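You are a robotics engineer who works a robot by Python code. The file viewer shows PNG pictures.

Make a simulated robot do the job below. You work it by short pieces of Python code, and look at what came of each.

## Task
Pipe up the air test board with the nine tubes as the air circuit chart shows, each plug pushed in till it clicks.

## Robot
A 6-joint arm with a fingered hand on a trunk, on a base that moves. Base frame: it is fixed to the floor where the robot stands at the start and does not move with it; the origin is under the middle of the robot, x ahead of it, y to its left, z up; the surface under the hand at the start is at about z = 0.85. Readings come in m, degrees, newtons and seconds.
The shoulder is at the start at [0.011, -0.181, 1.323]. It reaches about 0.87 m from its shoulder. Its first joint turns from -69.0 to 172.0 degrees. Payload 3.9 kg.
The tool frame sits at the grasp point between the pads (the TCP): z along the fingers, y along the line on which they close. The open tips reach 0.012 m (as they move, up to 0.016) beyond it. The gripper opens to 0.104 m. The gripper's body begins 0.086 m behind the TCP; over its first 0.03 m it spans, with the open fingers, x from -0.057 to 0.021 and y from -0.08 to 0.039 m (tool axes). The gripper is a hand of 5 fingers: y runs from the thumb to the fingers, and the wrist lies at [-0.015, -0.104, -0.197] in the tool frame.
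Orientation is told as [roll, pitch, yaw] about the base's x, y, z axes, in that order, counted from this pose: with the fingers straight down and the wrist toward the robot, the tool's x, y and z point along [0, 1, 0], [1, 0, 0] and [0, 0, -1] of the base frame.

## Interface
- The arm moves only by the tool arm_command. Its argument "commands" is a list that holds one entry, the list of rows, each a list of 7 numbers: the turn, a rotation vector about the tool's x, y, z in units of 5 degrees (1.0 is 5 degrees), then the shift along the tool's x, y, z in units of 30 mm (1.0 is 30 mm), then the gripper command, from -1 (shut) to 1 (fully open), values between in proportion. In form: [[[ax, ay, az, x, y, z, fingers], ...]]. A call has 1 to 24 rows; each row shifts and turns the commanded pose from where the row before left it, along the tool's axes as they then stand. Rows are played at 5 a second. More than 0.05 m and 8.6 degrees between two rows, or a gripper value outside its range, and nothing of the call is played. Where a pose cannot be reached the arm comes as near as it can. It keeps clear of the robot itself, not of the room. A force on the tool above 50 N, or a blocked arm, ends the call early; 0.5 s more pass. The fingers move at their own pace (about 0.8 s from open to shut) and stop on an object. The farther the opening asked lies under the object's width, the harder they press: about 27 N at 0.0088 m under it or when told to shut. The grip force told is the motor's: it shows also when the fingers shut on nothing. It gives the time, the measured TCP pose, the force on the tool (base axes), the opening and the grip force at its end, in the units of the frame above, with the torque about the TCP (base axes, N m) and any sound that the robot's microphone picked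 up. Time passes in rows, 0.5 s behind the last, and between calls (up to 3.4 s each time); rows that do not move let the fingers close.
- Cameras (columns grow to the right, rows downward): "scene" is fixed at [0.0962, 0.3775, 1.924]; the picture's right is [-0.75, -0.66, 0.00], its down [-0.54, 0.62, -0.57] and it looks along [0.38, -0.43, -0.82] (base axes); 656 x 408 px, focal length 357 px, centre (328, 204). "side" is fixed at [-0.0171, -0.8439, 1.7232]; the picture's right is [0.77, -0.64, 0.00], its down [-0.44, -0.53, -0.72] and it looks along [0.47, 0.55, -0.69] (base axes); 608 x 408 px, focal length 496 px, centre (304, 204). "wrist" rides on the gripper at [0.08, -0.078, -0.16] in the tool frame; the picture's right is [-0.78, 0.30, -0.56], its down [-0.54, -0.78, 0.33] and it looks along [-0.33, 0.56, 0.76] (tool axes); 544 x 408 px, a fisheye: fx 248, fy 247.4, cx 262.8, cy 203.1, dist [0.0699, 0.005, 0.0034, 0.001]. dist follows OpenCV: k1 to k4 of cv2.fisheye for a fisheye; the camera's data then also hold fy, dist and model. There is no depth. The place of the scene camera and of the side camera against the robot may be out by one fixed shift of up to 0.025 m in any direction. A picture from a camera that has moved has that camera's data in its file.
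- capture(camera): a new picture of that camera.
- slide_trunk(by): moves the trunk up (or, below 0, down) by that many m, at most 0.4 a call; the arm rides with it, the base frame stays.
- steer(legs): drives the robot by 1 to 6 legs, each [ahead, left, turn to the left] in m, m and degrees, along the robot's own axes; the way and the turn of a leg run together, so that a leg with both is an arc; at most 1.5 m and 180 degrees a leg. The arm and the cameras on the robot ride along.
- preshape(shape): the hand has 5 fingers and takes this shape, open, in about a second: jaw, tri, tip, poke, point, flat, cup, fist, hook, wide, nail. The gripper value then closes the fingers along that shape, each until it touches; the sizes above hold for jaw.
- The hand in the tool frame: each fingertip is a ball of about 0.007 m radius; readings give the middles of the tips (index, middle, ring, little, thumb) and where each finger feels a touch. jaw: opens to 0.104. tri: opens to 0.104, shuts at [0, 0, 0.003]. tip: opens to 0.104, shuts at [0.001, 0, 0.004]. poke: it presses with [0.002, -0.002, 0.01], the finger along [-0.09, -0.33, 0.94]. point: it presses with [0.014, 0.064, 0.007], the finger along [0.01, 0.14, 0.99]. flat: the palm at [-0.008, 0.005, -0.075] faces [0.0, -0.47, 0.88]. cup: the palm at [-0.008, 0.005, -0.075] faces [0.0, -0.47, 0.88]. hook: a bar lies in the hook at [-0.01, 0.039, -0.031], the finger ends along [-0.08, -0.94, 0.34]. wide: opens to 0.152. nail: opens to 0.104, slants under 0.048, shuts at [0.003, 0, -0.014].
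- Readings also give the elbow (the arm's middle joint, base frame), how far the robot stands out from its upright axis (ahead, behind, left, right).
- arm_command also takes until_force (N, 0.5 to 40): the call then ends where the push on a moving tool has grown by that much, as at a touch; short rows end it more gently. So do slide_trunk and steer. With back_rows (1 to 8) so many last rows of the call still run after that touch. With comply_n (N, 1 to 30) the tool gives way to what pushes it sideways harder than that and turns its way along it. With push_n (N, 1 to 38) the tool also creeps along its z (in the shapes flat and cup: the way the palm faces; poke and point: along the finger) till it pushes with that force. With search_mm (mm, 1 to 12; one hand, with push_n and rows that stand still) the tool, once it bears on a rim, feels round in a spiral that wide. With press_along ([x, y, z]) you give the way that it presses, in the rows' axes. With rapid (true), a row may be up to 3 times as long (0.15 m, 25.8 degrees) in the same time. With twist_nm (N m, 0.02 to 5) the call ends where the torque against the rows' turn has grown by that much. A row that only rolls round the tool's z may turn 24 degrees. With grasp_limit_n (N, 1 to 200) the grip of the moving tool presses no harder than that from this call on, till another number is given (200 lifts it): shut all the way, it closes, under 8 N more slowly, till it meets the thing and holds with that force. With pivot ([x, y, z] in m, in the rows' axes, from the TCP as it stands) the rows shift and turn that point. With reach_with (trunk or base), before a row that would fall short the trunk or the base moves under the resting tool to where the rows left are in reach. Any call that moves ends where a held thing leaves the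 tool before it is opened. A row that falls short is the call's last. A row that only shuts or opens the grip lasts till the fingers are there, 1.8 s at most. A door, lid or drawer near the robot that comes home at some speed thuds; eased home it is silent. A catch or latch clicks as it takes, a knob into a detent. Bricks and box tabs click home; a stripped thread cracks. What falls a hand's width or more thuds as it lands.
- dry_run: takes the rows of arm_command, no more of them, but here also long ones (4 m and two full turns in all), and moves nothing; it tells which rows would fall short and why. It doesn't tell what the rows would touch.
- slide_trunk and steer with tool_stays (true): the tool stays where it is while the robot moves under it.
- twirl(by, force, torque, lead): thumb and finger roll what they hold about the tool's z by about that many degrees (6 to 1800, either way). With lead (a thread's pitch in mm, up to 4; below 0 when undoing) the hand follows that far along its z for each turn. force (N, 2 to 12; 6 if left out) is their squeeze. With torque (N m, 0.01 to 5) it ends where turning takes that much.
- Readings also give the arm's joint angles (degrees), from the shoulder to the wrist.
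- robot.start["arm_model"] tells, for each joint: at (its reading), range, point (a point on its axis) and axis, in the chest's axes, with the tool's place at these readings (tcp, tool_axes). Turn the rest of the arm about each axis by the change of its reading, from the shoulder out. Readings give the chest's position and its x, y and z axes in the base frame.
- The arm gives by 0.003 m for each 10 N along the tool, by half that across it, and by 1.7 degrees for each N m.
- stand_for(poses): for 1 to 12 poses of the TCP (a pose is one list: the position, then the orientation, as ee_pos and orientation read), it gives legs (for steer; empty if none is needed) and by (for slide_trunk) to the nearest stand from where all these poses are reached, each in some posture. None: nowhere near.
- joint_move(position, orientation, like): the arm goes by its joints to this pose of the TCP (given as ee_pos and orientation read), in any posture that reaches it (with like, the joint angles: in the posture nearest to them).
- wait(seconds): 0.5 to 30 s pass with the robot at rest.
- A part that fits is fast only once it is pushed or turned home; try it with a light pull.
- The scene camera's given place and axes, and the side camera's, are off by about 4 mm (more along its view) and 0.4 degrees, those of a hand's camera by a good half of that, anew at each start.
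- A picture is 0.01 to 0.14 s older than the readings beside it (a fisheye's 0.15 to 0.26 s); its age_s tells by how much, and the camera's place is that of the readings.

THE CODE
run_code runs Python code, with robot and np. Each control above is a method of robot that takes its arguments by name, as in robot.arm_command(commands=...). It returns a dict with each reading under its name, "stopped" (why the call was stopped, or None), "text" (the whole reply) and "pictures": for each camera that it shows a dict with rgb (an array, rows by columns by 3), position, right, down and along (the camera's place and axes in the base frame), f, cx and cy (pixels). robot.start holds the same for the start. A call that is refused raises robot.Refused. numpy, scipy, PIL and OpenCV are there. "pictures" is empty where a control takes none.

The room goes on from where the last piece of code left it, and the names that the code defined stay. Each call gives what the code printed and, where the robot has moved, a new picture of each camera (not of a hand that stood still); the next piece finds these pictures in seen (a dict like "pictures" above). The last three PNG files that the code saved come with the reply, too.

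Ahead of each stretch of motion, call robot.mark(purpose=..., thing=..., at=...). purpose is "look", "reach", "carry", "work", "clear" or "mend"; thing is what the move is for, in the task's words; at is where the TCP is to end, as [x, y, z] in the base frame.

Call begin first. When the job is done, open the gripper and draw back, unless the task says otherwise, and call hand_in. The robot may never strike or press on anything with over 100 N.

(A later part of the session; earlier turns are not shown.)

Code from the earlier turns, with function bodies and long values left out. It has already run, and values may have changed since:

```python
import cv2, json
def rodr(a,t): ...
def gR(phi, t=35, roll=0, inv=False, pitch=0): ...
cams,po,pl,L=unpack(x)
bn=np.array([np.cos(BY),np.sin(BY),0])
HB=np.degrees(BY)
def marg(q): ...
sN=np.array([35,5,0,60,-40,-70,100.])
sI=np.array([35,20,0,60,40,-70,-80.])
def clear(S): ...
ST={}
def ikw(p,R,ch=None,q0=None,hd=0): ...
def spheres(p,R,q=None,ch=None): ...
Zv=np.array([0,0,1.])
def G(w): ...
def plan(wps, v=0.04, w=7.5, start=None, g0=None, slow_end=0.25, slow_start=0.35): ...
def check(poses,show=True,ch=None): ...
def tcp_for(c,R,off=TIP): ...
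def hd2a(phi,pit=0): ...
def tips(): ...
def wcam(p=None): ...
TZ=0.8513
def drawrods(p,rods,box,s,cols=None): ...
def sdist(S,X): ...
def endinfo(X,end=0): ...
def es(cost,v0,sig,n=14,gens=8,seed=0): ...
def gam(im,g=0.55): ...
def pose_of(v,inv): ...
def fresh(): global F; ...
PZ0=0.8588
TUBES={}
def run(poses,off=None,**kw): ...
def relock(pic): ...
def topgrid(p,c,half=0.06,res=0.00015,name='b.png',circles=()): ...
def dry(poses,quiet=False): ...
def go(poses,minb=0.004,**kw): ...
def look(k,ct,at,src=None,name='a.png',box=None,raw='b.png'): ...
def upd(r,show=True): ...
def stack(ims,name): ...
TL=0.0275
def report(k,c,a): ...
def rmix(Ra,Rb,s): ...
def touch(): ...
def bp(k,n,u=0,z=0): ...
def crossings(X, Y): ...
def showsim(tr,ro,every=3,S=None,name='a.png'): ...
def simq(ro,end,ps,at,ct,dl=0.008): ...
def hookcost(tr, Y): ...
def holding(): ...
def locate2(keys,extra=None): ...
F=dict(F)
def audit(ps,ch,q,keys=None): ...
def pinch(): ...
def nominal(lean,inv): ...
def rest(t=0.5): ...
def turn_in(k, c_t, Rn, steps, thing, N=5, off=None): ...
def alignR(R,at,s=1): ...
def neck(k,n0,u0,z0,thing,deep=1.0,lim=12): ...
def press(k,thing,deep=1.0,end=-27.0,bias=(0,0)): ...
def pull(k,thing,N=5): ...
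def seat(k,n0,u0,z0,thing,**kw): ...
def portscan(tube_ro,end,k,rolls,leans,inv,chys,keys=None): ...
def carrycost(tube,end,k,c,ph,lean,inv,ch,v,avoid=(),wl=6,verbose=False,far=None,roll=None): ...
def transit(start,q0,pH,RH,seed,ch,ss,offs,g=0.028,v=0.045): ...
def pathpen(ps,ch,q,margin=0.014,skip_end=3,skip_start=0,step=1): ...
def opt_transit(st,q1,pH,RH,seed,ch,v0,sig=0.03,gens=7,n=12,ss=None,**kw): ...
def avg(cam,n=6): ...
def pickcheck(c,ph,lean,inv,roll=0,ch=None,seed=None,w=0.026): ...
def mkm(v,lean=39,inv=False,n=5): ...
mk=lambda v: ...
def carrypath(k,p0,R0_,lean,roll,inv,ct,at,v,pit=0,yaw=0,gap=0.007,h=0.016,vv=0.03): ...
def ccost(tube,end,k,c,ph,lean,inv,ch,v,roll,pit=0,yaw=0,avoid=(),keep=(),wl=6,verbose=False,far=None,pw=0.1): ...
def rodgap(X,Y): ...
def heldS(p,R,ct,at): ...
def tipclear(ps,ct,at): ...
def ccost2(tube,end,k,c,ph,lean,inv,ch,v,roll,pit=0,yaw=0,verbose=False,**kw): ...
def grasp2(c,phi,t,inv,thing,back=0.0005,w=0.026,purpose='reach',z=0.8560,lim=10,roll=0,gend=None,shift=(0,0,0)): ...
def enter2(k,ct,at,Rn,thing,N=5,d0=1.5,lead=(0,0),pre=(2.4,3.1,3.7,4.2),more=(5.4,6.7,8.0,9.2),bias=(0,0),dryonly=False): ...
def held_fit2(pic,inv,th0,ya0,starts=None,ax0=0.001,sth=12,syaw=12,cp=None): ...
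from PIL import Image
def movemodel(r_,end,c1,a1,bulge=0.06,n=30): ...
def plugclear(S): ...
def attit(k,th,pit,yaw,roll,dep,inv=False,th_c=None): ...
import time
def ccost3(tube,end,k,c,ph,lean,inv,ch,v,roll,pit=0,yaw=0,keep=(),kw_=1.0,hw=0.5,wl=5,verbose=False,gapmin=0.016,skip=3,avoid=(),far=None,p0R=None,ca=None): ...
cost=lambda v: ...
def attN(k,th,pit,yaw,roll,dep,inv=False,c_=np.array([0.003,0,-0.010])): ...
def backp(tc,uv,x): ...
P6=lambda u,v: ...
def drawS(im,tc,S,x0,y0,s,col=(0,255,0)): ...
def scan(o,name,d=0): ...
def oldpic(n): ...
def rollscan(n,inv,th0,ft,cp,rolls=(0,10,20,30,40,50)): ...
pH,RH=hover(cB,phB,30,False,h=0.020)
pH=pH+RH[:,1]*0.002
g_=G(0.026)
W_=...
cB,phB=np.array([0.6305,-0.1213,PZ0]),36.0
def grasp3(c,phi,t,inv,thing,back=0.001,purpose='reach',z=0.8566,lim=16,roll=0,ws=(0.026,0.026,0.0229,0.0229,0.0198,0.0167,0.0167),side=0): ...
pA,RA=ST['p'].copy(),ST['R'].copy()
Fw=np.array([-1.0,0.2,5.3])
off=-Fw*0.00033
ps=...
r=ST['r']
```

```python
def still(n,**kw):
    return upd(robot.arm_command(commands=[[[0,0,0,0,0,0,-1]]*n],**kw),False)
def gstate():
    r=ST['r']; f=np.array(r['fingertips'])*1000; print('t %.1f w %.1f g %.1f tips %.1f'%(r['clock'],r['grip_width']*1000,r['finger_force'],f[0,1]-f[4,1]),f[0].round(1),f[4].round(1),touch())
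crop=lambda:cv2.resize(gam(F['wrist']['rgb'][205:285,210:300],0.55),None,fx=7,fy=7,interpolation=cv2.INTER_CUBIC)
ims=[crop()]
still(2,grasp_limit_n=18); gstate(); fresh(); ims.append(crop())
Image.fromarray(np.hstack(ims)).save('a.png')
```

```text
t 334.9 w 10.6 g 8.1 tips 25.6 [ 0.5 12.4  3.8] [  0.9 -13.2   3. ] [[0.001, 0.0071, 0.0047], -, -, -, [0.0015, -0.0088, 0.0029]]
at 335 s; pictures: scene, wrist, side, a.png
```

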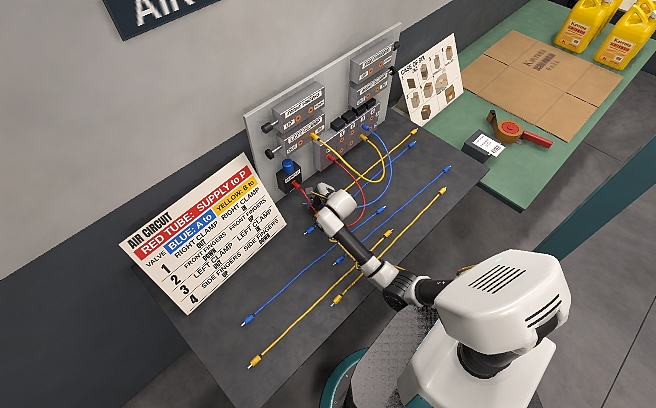

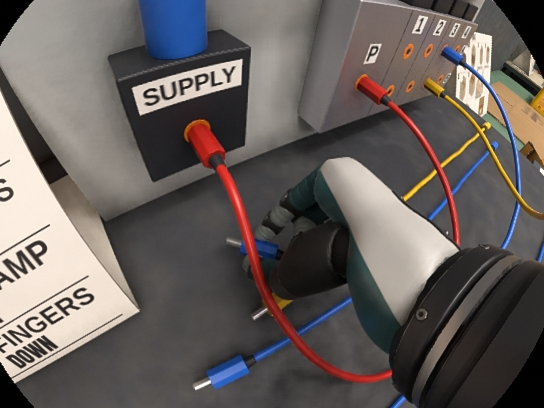

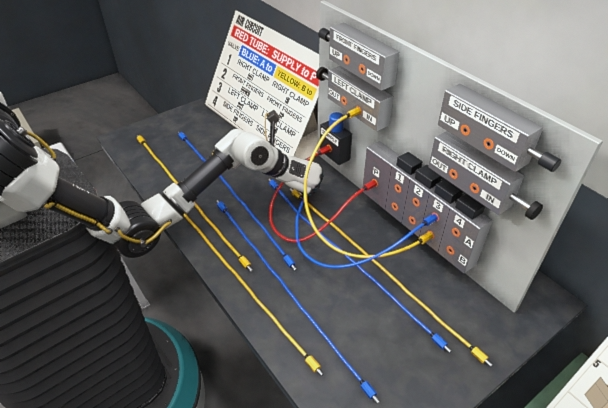

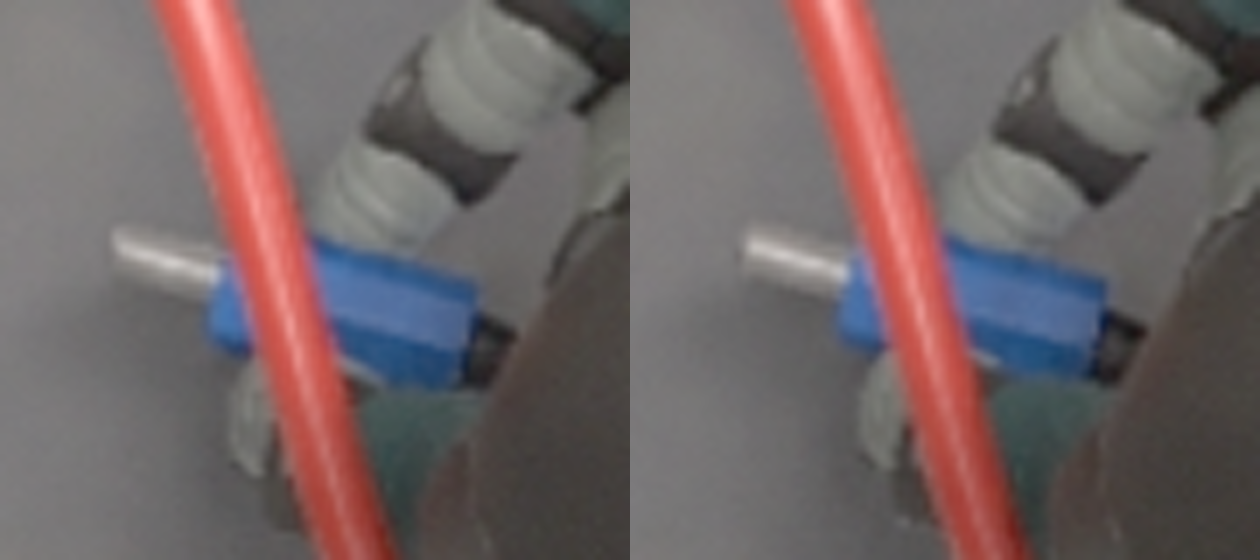

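```python
still(3,grasp_limit_n=25); gstate(); fresh(); ims.append(crop()); rest(0.8); gstate(); fresh(); ims.append(crop())
Image.fromarray(np.vstack([np.hstack(ims[:2]),np.hstack(ims[2:])])).save('a.png')
```

```text
t 335.8 w 9.8 g 11.1 tips 25.0 [ 2.1 11.8  3.7] [  0.9 -13.2   3. ] [[0.0023, 0.0066, 0.004], -, -, -, [0.001, -0.0074, 0.0029]]
t 336.7 w 9.8 g 10.9 tips 25.0 [ 2.1 11.8  3.7] [  0.9 -13.2   3. ] [[0.0016, 0.0076, 0.0045], -, -, -, [0.0008, -0.0073, 0.0022]]
at 337 s; pictures: scene, wrist, side, a.png
```

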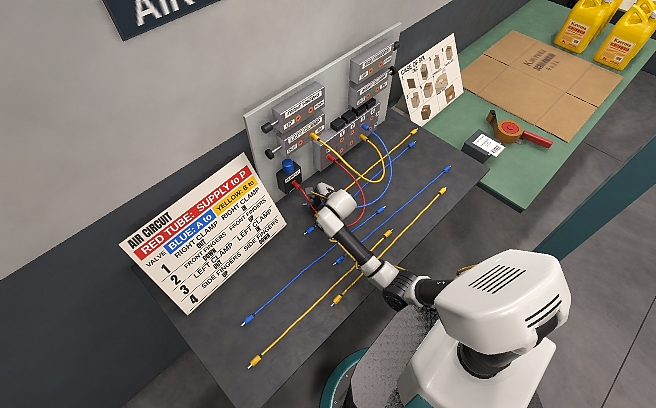

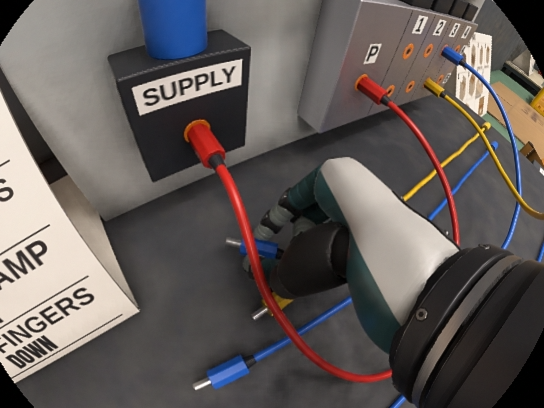

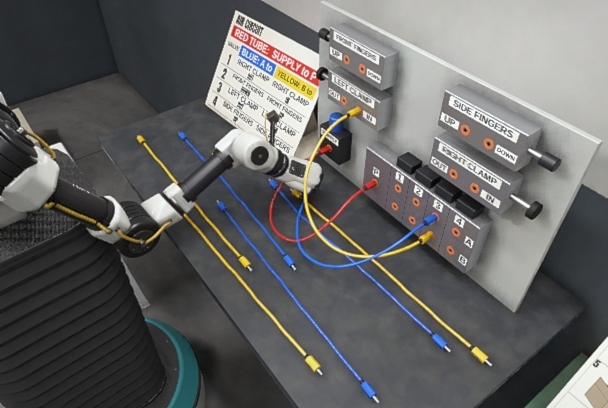

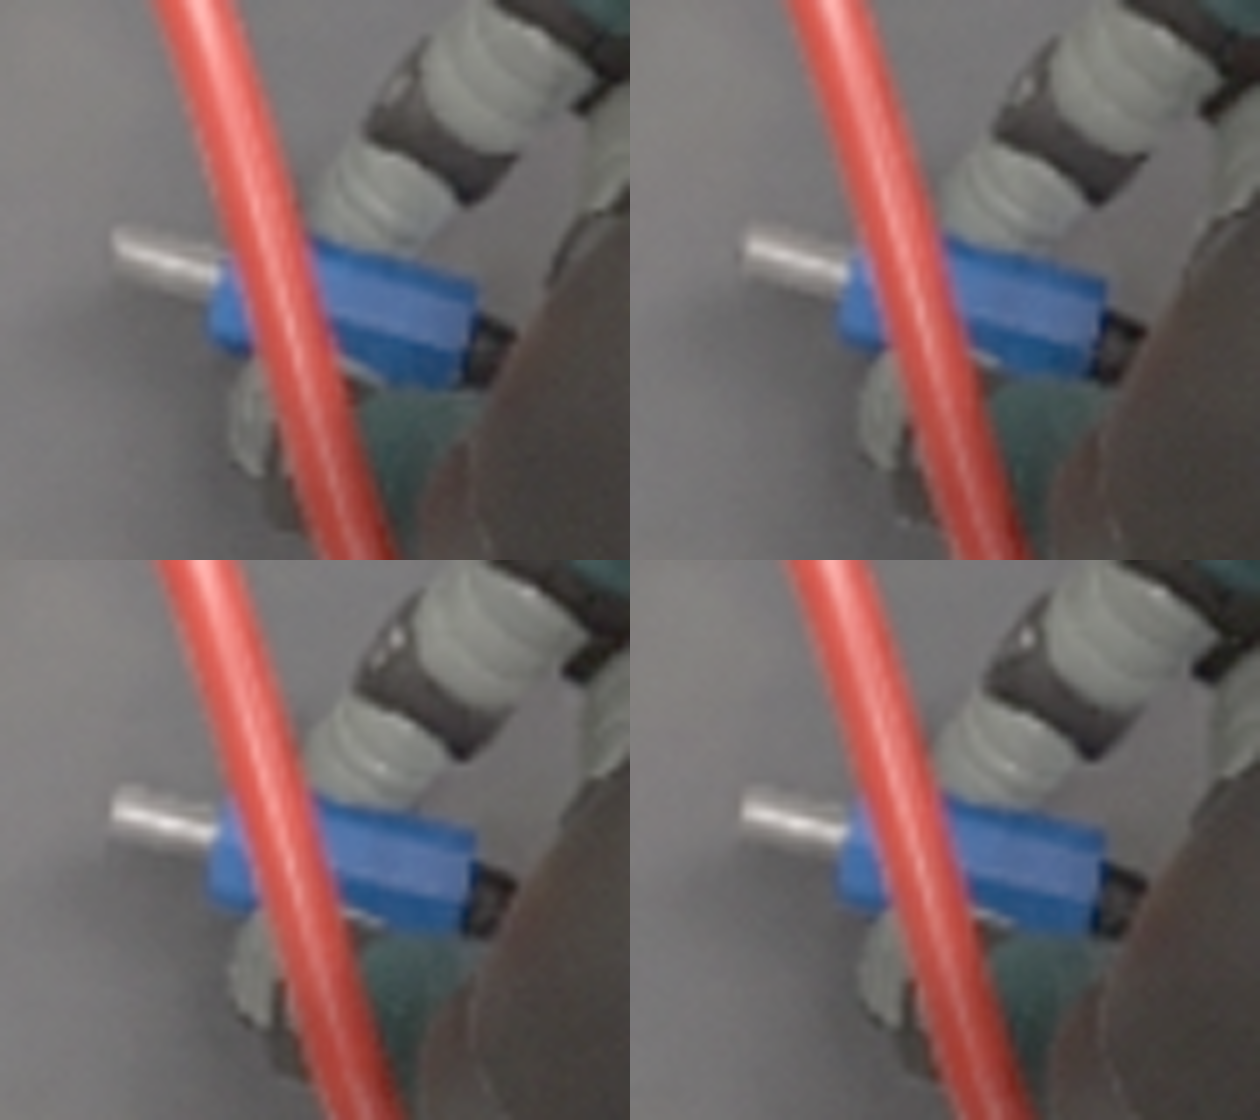

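```python
relock(F['wrist'])
def cpath(k,start,lean,roll,inv,ct,at,v,pit=0,yaw=0,gap=0.007,lift=(),vv=0.03,lead=0.016):
    Rf=gR(HB+yaw,lean,roll,inv,pitch=pit); pf=po[k]-bn*gap-Rf@(ct+at*TL); p0,R0_=start
    L=[(p0+Zv*z,R0_,-1) for z in lift]
    return L+plan([(np.array(m[0],float),m[1],-1) for m in mkm(v,lean,inv,6)]+[(pf-bn*lead,Rf,-1),(pf,Rf,-1)],v=vv,w=7.5,start=L[-1][:2] if L else start,g0=-1,slow_start=0.5 if L else 0.35)
def cc4(tube,end,k,start,lean,inv,ch,v,roll,pit=0,yaw=0,cap=(38,40),lift=(),keep=(),kw_=0.3,hw=0.5,wl=5,verbose=False,gapmin=0.014,skip=3,skip0=0,avoid=(),far=None,q0=None,gap=0.007,ro0=None):
    ct_,at_=nominal(lean,inv); ps=cpath(k,start,lean,roll,inv,ct_,at_,v,pit,yaw,gap,lift); tc=tipclear(ps,ct_,at_); nl=len(lift)
    qs=ikw(start[0],start[1],ch,(sI if inv else sN) if q0 is None else q0)[0]; q=qs; pen=((np.maximum(0,0.016-tc[nl:-3])/0.005)**2).sum(); hp=0; hd=[]; pd=[]
    fx=[k_ for k_ in TUBES if k_!=tube and len(TUBES[k_].fix)>=2]
    for n_,(p,R,g) in enumerate(ps[nl:]):
        q1,e=ikw(p,R,ch,q); S=spheres(p,R,q1,ch); b,t=clear(S)
        if e>0.003: return 80+e*100
        lim2=-3-9*np.clip((q1[0]-10)/20,0,1); big=S[S[:,3]>0.035]; ta=(big[:,2]-big[:,3]).min()-TZ
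        pen+=0.5*((max(0,0.014-b)/0.004)**2+(max(0,0.012-t)/0.004)**2+(max(0,0.035-ta)/0.008)**2+(max(0,0.007-plugclear(S))/0.004)**2+(max(0,36-q1[3])/6)**2+(max(0,10-marg(q1))/4)**2+(max(0,lim2+4-q1[1])/3)**2+(max(0,np.abs(q1-q).max()-15)/5)**2*(n_>0))
        dd=[sdist(S,TUBES[k_].X) for k_ in fx]; hd.append(min(dd)); H_=heldS(p,R,ct_,at_); d2=min(sdist(H_,TUBES[k_].X) for k_ in fx); pd.append(d2)
        if skip0<=n_<len(ps)-nl-skip+1: hp+=hw*sum((max(0,0.006-d)/0.01)**2 for d in dd)
        hp+=(max(0,0.012-d2)/0.005)**2
        q=q1
    ro,tr,Ms=simq(TUBES[tube] if ro0 is None else ro0,end,ps,at_,ct_,dl=0.012); L=np.hypot(Ms[:,0]/cap[0],Ms[:,1]/cap[1])
    P_=np.array([start[0]]+[p for p,_,_ in ps]); ln=np.linalg.norm(np.diff(P_,axis=0),axis=1).sum(); hk=0; gaps={}
    for o in avoid:
        h=hookcost(tr,TUBES[o].X); hk+=(2+max(0,h-200)/15 if h>=200 else max(0,h-2)/10)
    for o in keep:
        gaps[o]=np.array([rodgap(X,TUBES[o].X) for X in tr]); lim_=np.minimum(gapmin,gaps[o][0]); hk+=kw_*((np.maximum(0,lim_-gaps[o][:-skip])/0.008)**2).sum()
    cst=10*(np.maximum(0,L-0.65)**2).sum()+wl*ln+0.05*len(ps)+pen+hk+hp+(far(ro) if far else 0)
    if verbose:
        print('cost %.2f len %.2f pen %.2f hook %.2f hand %.2f'%(cst,ln,pen,hk,hp)); print(' pivot',Ms[:,0].round().astype(int).tolist(),'\n other',Ms[:,1].round().astype(int).tolist(),'far end',endinfo(ro.X,1-end).round(3))
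        print(' hand-tube',(np.array(hd)*1000).round().astype(int).tolist(),'\n plug-tube',(np.array(pd)*1000).round().astype(int).tolist(),'\n tip',(tc*1000).round().astype(int).tolist())
        for o in gaps: print(' gap',o,(gaps[o]*1000).round().astype(int).tolist())
        q=audit(ps,ch,qs,keys=[t for t in TUBES if t!=tube]); showsim(tr,ro,every=2,S=spheres(*ps[-1][:2],q,ch))
        for o in avoid: print(' cross',o,crossings(ro.X,TUBES[o].X))
        return ps,ro,tr
    return cst
c30,a30=nominal(30,False); st=(ST['p'].copy(),ST['R'].copy())
TUBES['B2']=movemodel(TUBES['B2'],0,st[0]+st[1]@c30,st[1]@a30,0,6)
cost=lambda v: cc4('B2',0,'LO',st,30,False,ST['ch'],v,15,12,-2,skip0=2,q0=ST['q'],gap=0.008)
v0=[0.618,-0.168,0.915,20,10,10, 0.625,-0.150,1.06,3,15,22]
t_=time.time(); best=es(cost,v0,[0.012,0.01,0.015,6,6,5]*2,n=12,gens=9); print(best[0],best[1].round(3).tolist(),time.time()-t_)
psLO,roLO,trLO=cc4('B2',0,'LO',st,30,False,ST['ch'],best[1],15,12,-2,skip0=2,q0=ST['q'],gap=0.008,verbose=True); vLO=best[1].copy()
```

```text
2.937437144004214 [0.624, -0.168, 0.904, 38.651, 12.085, 8.039, 0.653, -0.141, 1.05, 5.349, 10.659, 26.868] 13.743342161178589
cost 2.94 len 0.24 pen 0.00 hook 0.00 hand 0.00
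 pivot [17, 21, 23, 25, 23, 22, 23, 25, 27, 28] 
 other [3, 3, -2, -5, -8, -11, -14, -17, -19, -19] far end [ 0.66  -0.469  0.985 -3.696]
 hand-tube [6, 19, 8, 12, 12, 12, 7, 8, 10, 10] 
 plug-tube [48, 34, 19, 29, 47, 70, 72, 53, 43, 40] 
 tip [53, 32, 16, 26, 24, 24, 26, 18, 15, 5]
rows 10 err 0.0000 margin 17 maxdq 9 board 0.036 table 0.041 plugs 0.015 j2 -5 j4 83 end [54, -4, 83, -31, -98, 99] {'R': (5, 0), 'Y2': (6, 6)}
at 337 s; pictures: a.png
```

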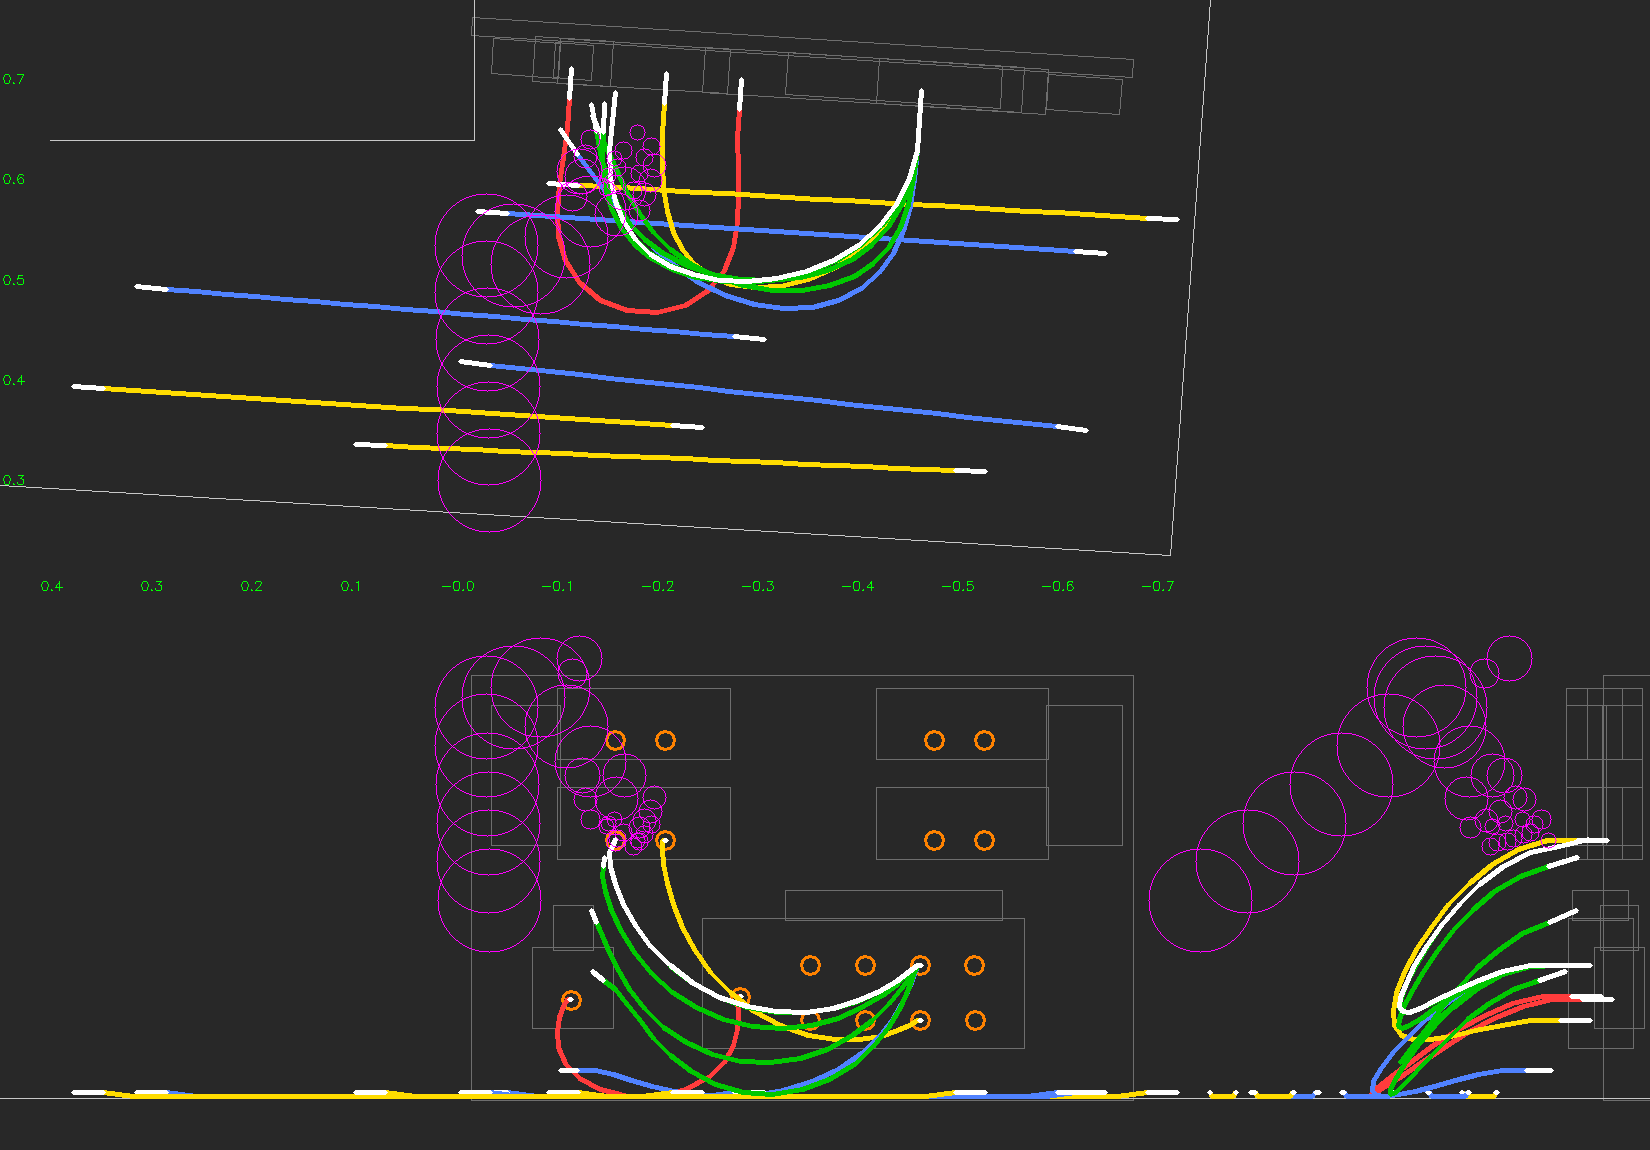

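```python
vLO=[0.617,-0.170,0.904,30,10,9, 0.632,-0.146,1.055,4,12,24]
_,roLO,trLO=cc4('B2',0,'LO',st,30,False,ST['ch'],vLO,15,12,-2,skip0=2,q0=ST['q'],gap=0.008,verbose=True)
ps=cpath('LO',st,30,15,False,np.array([0.0015,-0.0007,0.003]),a30,vLO,12,-2,gap=0.008,vv=0.024)
robot.mark(purpose='carry',thing='blue plug to LEFT CLAMP OUT',at=ps[-1][0].tolist())
r=go(ps,grasp_limit_n=24); gstate()
if holding():
    rest(); fresh(); gstate(); locate2(['LO','FU','FD'])
    (ct,at),im=held_fit2(F['wrist'],False,29,-4,cp=pinch()+[0,0,0]); stack([im],'b.png'); report('LO',ct,at); look('LO',ct,at,F)
```

```text
cost 3.09 len 0.25 pen 0.00 hook 0.00 hand 0.02
 pivot [17, 20, 22, 25, 24, 23, 24, 26, 28, 28] 
 other [2, 0, -5, -8, -10, -12, -15, -18, -19, -19] far end [ 0.66  -0.469  0.985 -3.696]
 hand-tube [5, 18, 17, 11, 11, 4, 7, 7, 10, 10] 
 plug-tube [48, 37, 25, 33, 51, 74, 66, 51, 42, 40] 
 tip [53, 37, 25, 33, 38, 41, 39, 26, 16, 5]
rows 10 err 0.0000 margin 16 maxdq 7 board 0.036 table 0.040 plugs 0.015 j2 -5 j4 83 end [54, -4, 83, -31, -98, 99] {'R': (4, 0), 'Y2': (3, 5)}
rows 12 ikerr 0.0000 limit margin 16 maxdq 7 board 0.037 table 0.040 min j4 84 min|j6| 70 end [54, -4, 84, -31, -98, 99]
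t 339.6 p [0.6567, -0.1635, 1.1042] o [42.5, 14.4, -92.5] F [-1.2, -0.4, -0.3] w 0.0097 10.5 q [54, -4, 83, -32, -98, 99] | touch: [[0.0019, 0.0074, 0.0046], -, -, -, [0.0004, -0.0066, 0.0032]] / joints allow a turn about the tool's z of: [30.0, -220.0]
   off goal mm [ 0.9 -0.6 -1.3] deg [-0.3 -0.1 -0. ]
t 339.6 w 9.7 g 10.5 tips 24.4 [ 2.1 11.8  3.7] [ -0.8 -12.6   2.7] [[0.0019, 0.0074, 0.0046], -, -, -, [0.0004, -0.0066, 0.0032]]
t 340.2 w 9.7 g 10.9 tips 24.9 [ 2.1 11.8  3.7] [  0.  -13.1   3.1] [[0.0002, 0.0067, 0.0031], -, -, -, [0.0005, -0.007, 0.0028]]
hand [ 0.6563 -0.1614  1.1029] shift [-0.5  1.7 -1.1] ['LO', 'FU', 'FD']
held [ 0.5  1.3  3.6 28.3 -6.7 42.2] cost 0.203 [(1.0, 31.4, -5.3), (1.01, 24.0, -8.6), (1.02, 24.1, -8.4), (1.02, 33.6, -4.4)]
tip (n,u,z) mm [-8.3  2.7 -2.7] pitch 15.4 yaw 4.1
at 341 s; pictures: scene, wrist, side, b.png, a.png
```

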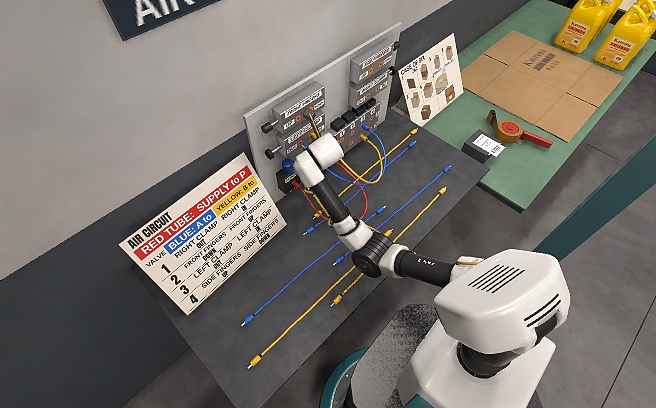

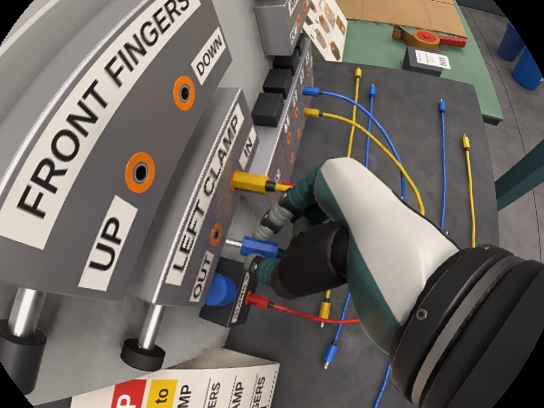

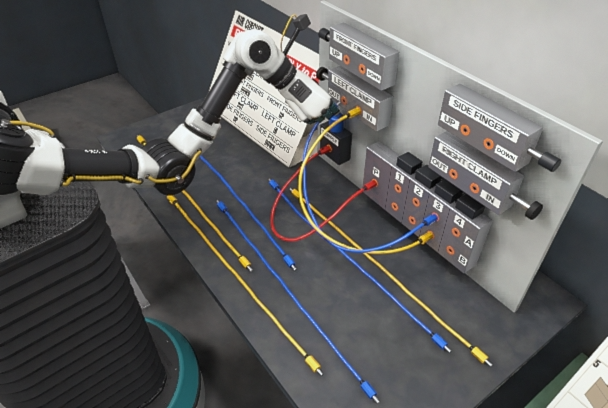

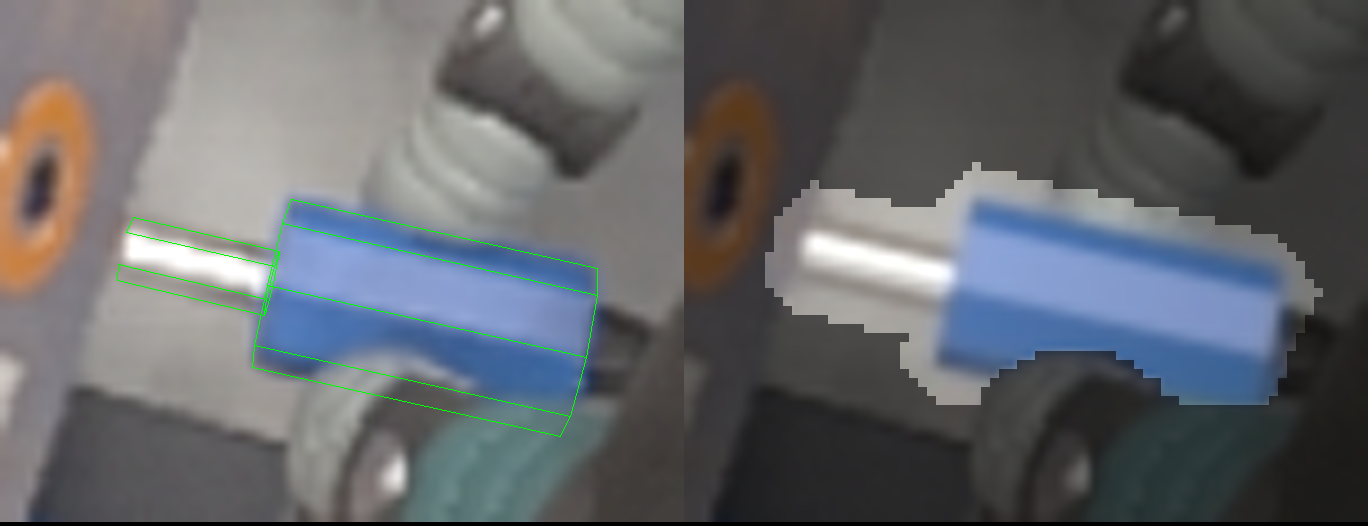

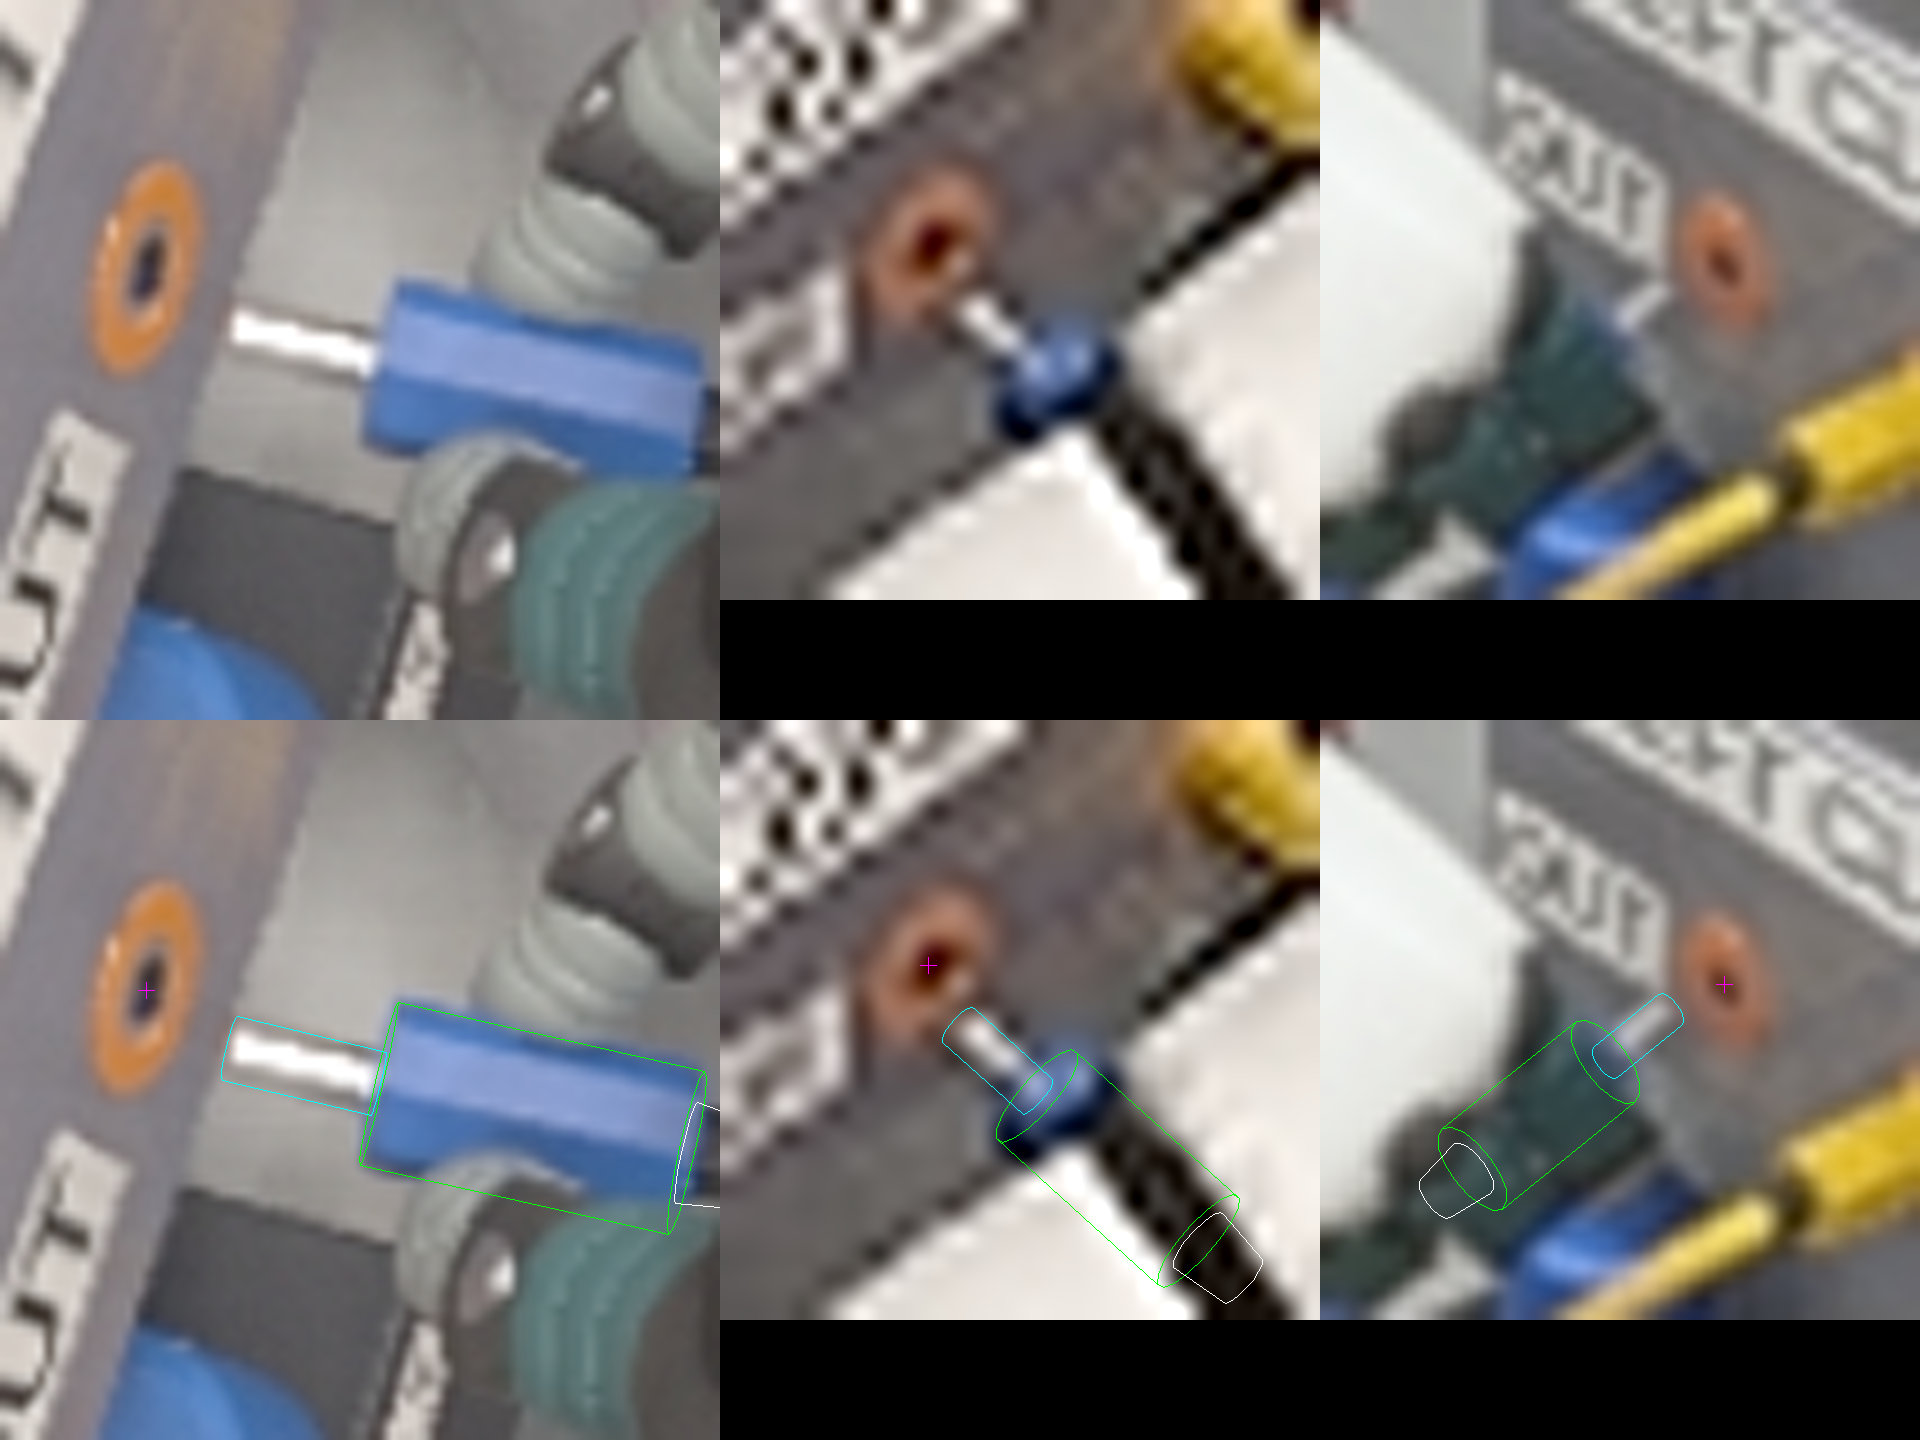

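```python
def approach(k,ct,at,gap=3.5,pit=0,yaw=0,uz=(0,0),thing='',n=None,roll=0):
    pA,RA=ST['p'].copy(),ST['R'].copy(); tp_=ct+at*TL; aw=RA@at; b=hd2a(HB+yaw,pit); ax=np.cross(aw,b); s_=np.linalg.norm(ax); ang=np.arctan2(s_,aw@b)
    Rn=rodr(b,np.radians(roll))@rodr(ax/s_,ang)@RA; tA=pA+RA@tp_; tB=bp(k,-gap,*uz); n=n or int(max(3,np.ceil(np.degrees(ang)/3.2),np.ceil(abs(roll)/4)))
    d=tB-tA; dn=bn*(d@bn); dl=d-dn; ps=[]
    for s in np.linspace(0,1,n+1)[1:]:
        e=s*s*(3-2*s)*0.6+s*0.4; R_=rmix(RA,Rn,e); ps.append((tA+dn*e+dl*min(1,e*1.15)-R_@tp_,R_,-1))
    robot.mark(purpose='work',thing=thing,at=ps[-1][0].tolist())
    return go(ps)
def measure(k,keys,inv,ct,at,sth=5,syaw=4,name='a.png'):
    rest(); fresh(); gstate(); locate2(keys); th=np.degrees(np.arctan2(at[2],abs(at[0]))); ya=np.degrees(np.arcsin(at[1]))
    (c,a),im=held_fit2(F['wrist'],inv,th,ya,cp=ct-[0,0.0005,0],ax0=0,sth=sth,syaw=syaw,starts=[(th,ya,0),(th-3,ya+1,12),(th+3,ya-1,24),(th,ya+2,36)]); stack([im],'b.png'); report(k,c,a); look(k,c,a,F,name=name); return c,a
ct[1]=0.0003
r=approach('LO',*pose_of([0.5,1.3,3.6,28.3,-6.7],False),3.5,6,1,thing='blue plug into LEFT CLAMP OUT')
ct,at=measure('LO',['LO','FU','FD'],False,ct,at)
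```

```text
rows 4 ikerr 0.0000 limit margin 10 maxdq 4 board 0.033 table 0.152 min j4 72 min|j6| 100 end [62, -4, 72, -32, -105, 100]
t 342.1 p [0.659, -0.1647, 1.1104] o [32.7, 14.3, -97.6] F [0.0, -0.2, 0.0] w 0.0098 10.7 q [62, -4, 72, -33, -105, 99] | touch: [[0.0013, 0.0073, 0.0035], -, -, -, [0.0002, -0.0065, 0.0031]] / joints allow a turn about the tool's z of: [20.0, -220.0]
   off goal mm [-1.6 -1.9  0.1] deg [-0.1  0.1  0.5]
t 342.7 w 9.8 g 10.8 tips 24.9 [ 2.1 11.8  3.7] [  0.  -13.1   3.1] [[0.001, 0.0069, 0.0035], -, -, -, [0.001, -0.0065, 0.0026]]
hand [ 0.6592 -0.162   1.1104] shift [ 0.4  2.1 -0.5] ['LO', 'FU', 'FD']
held [ 1.5  1.1  3.8 14.3 -9.6 -0.2] cost 0.186 [(1.0, 13.2, -10.2), (1.01, 15.3, -9.0), (1.05, 23.0, -5.7), (1.05, 22.9, -5.8)]
tip (n,u,z) mm [-5.5  0.8  7. ] pitch 20.1 yaw 1.1
at 343 s; pictures: scene, wrist, side, b.png, a.png
```

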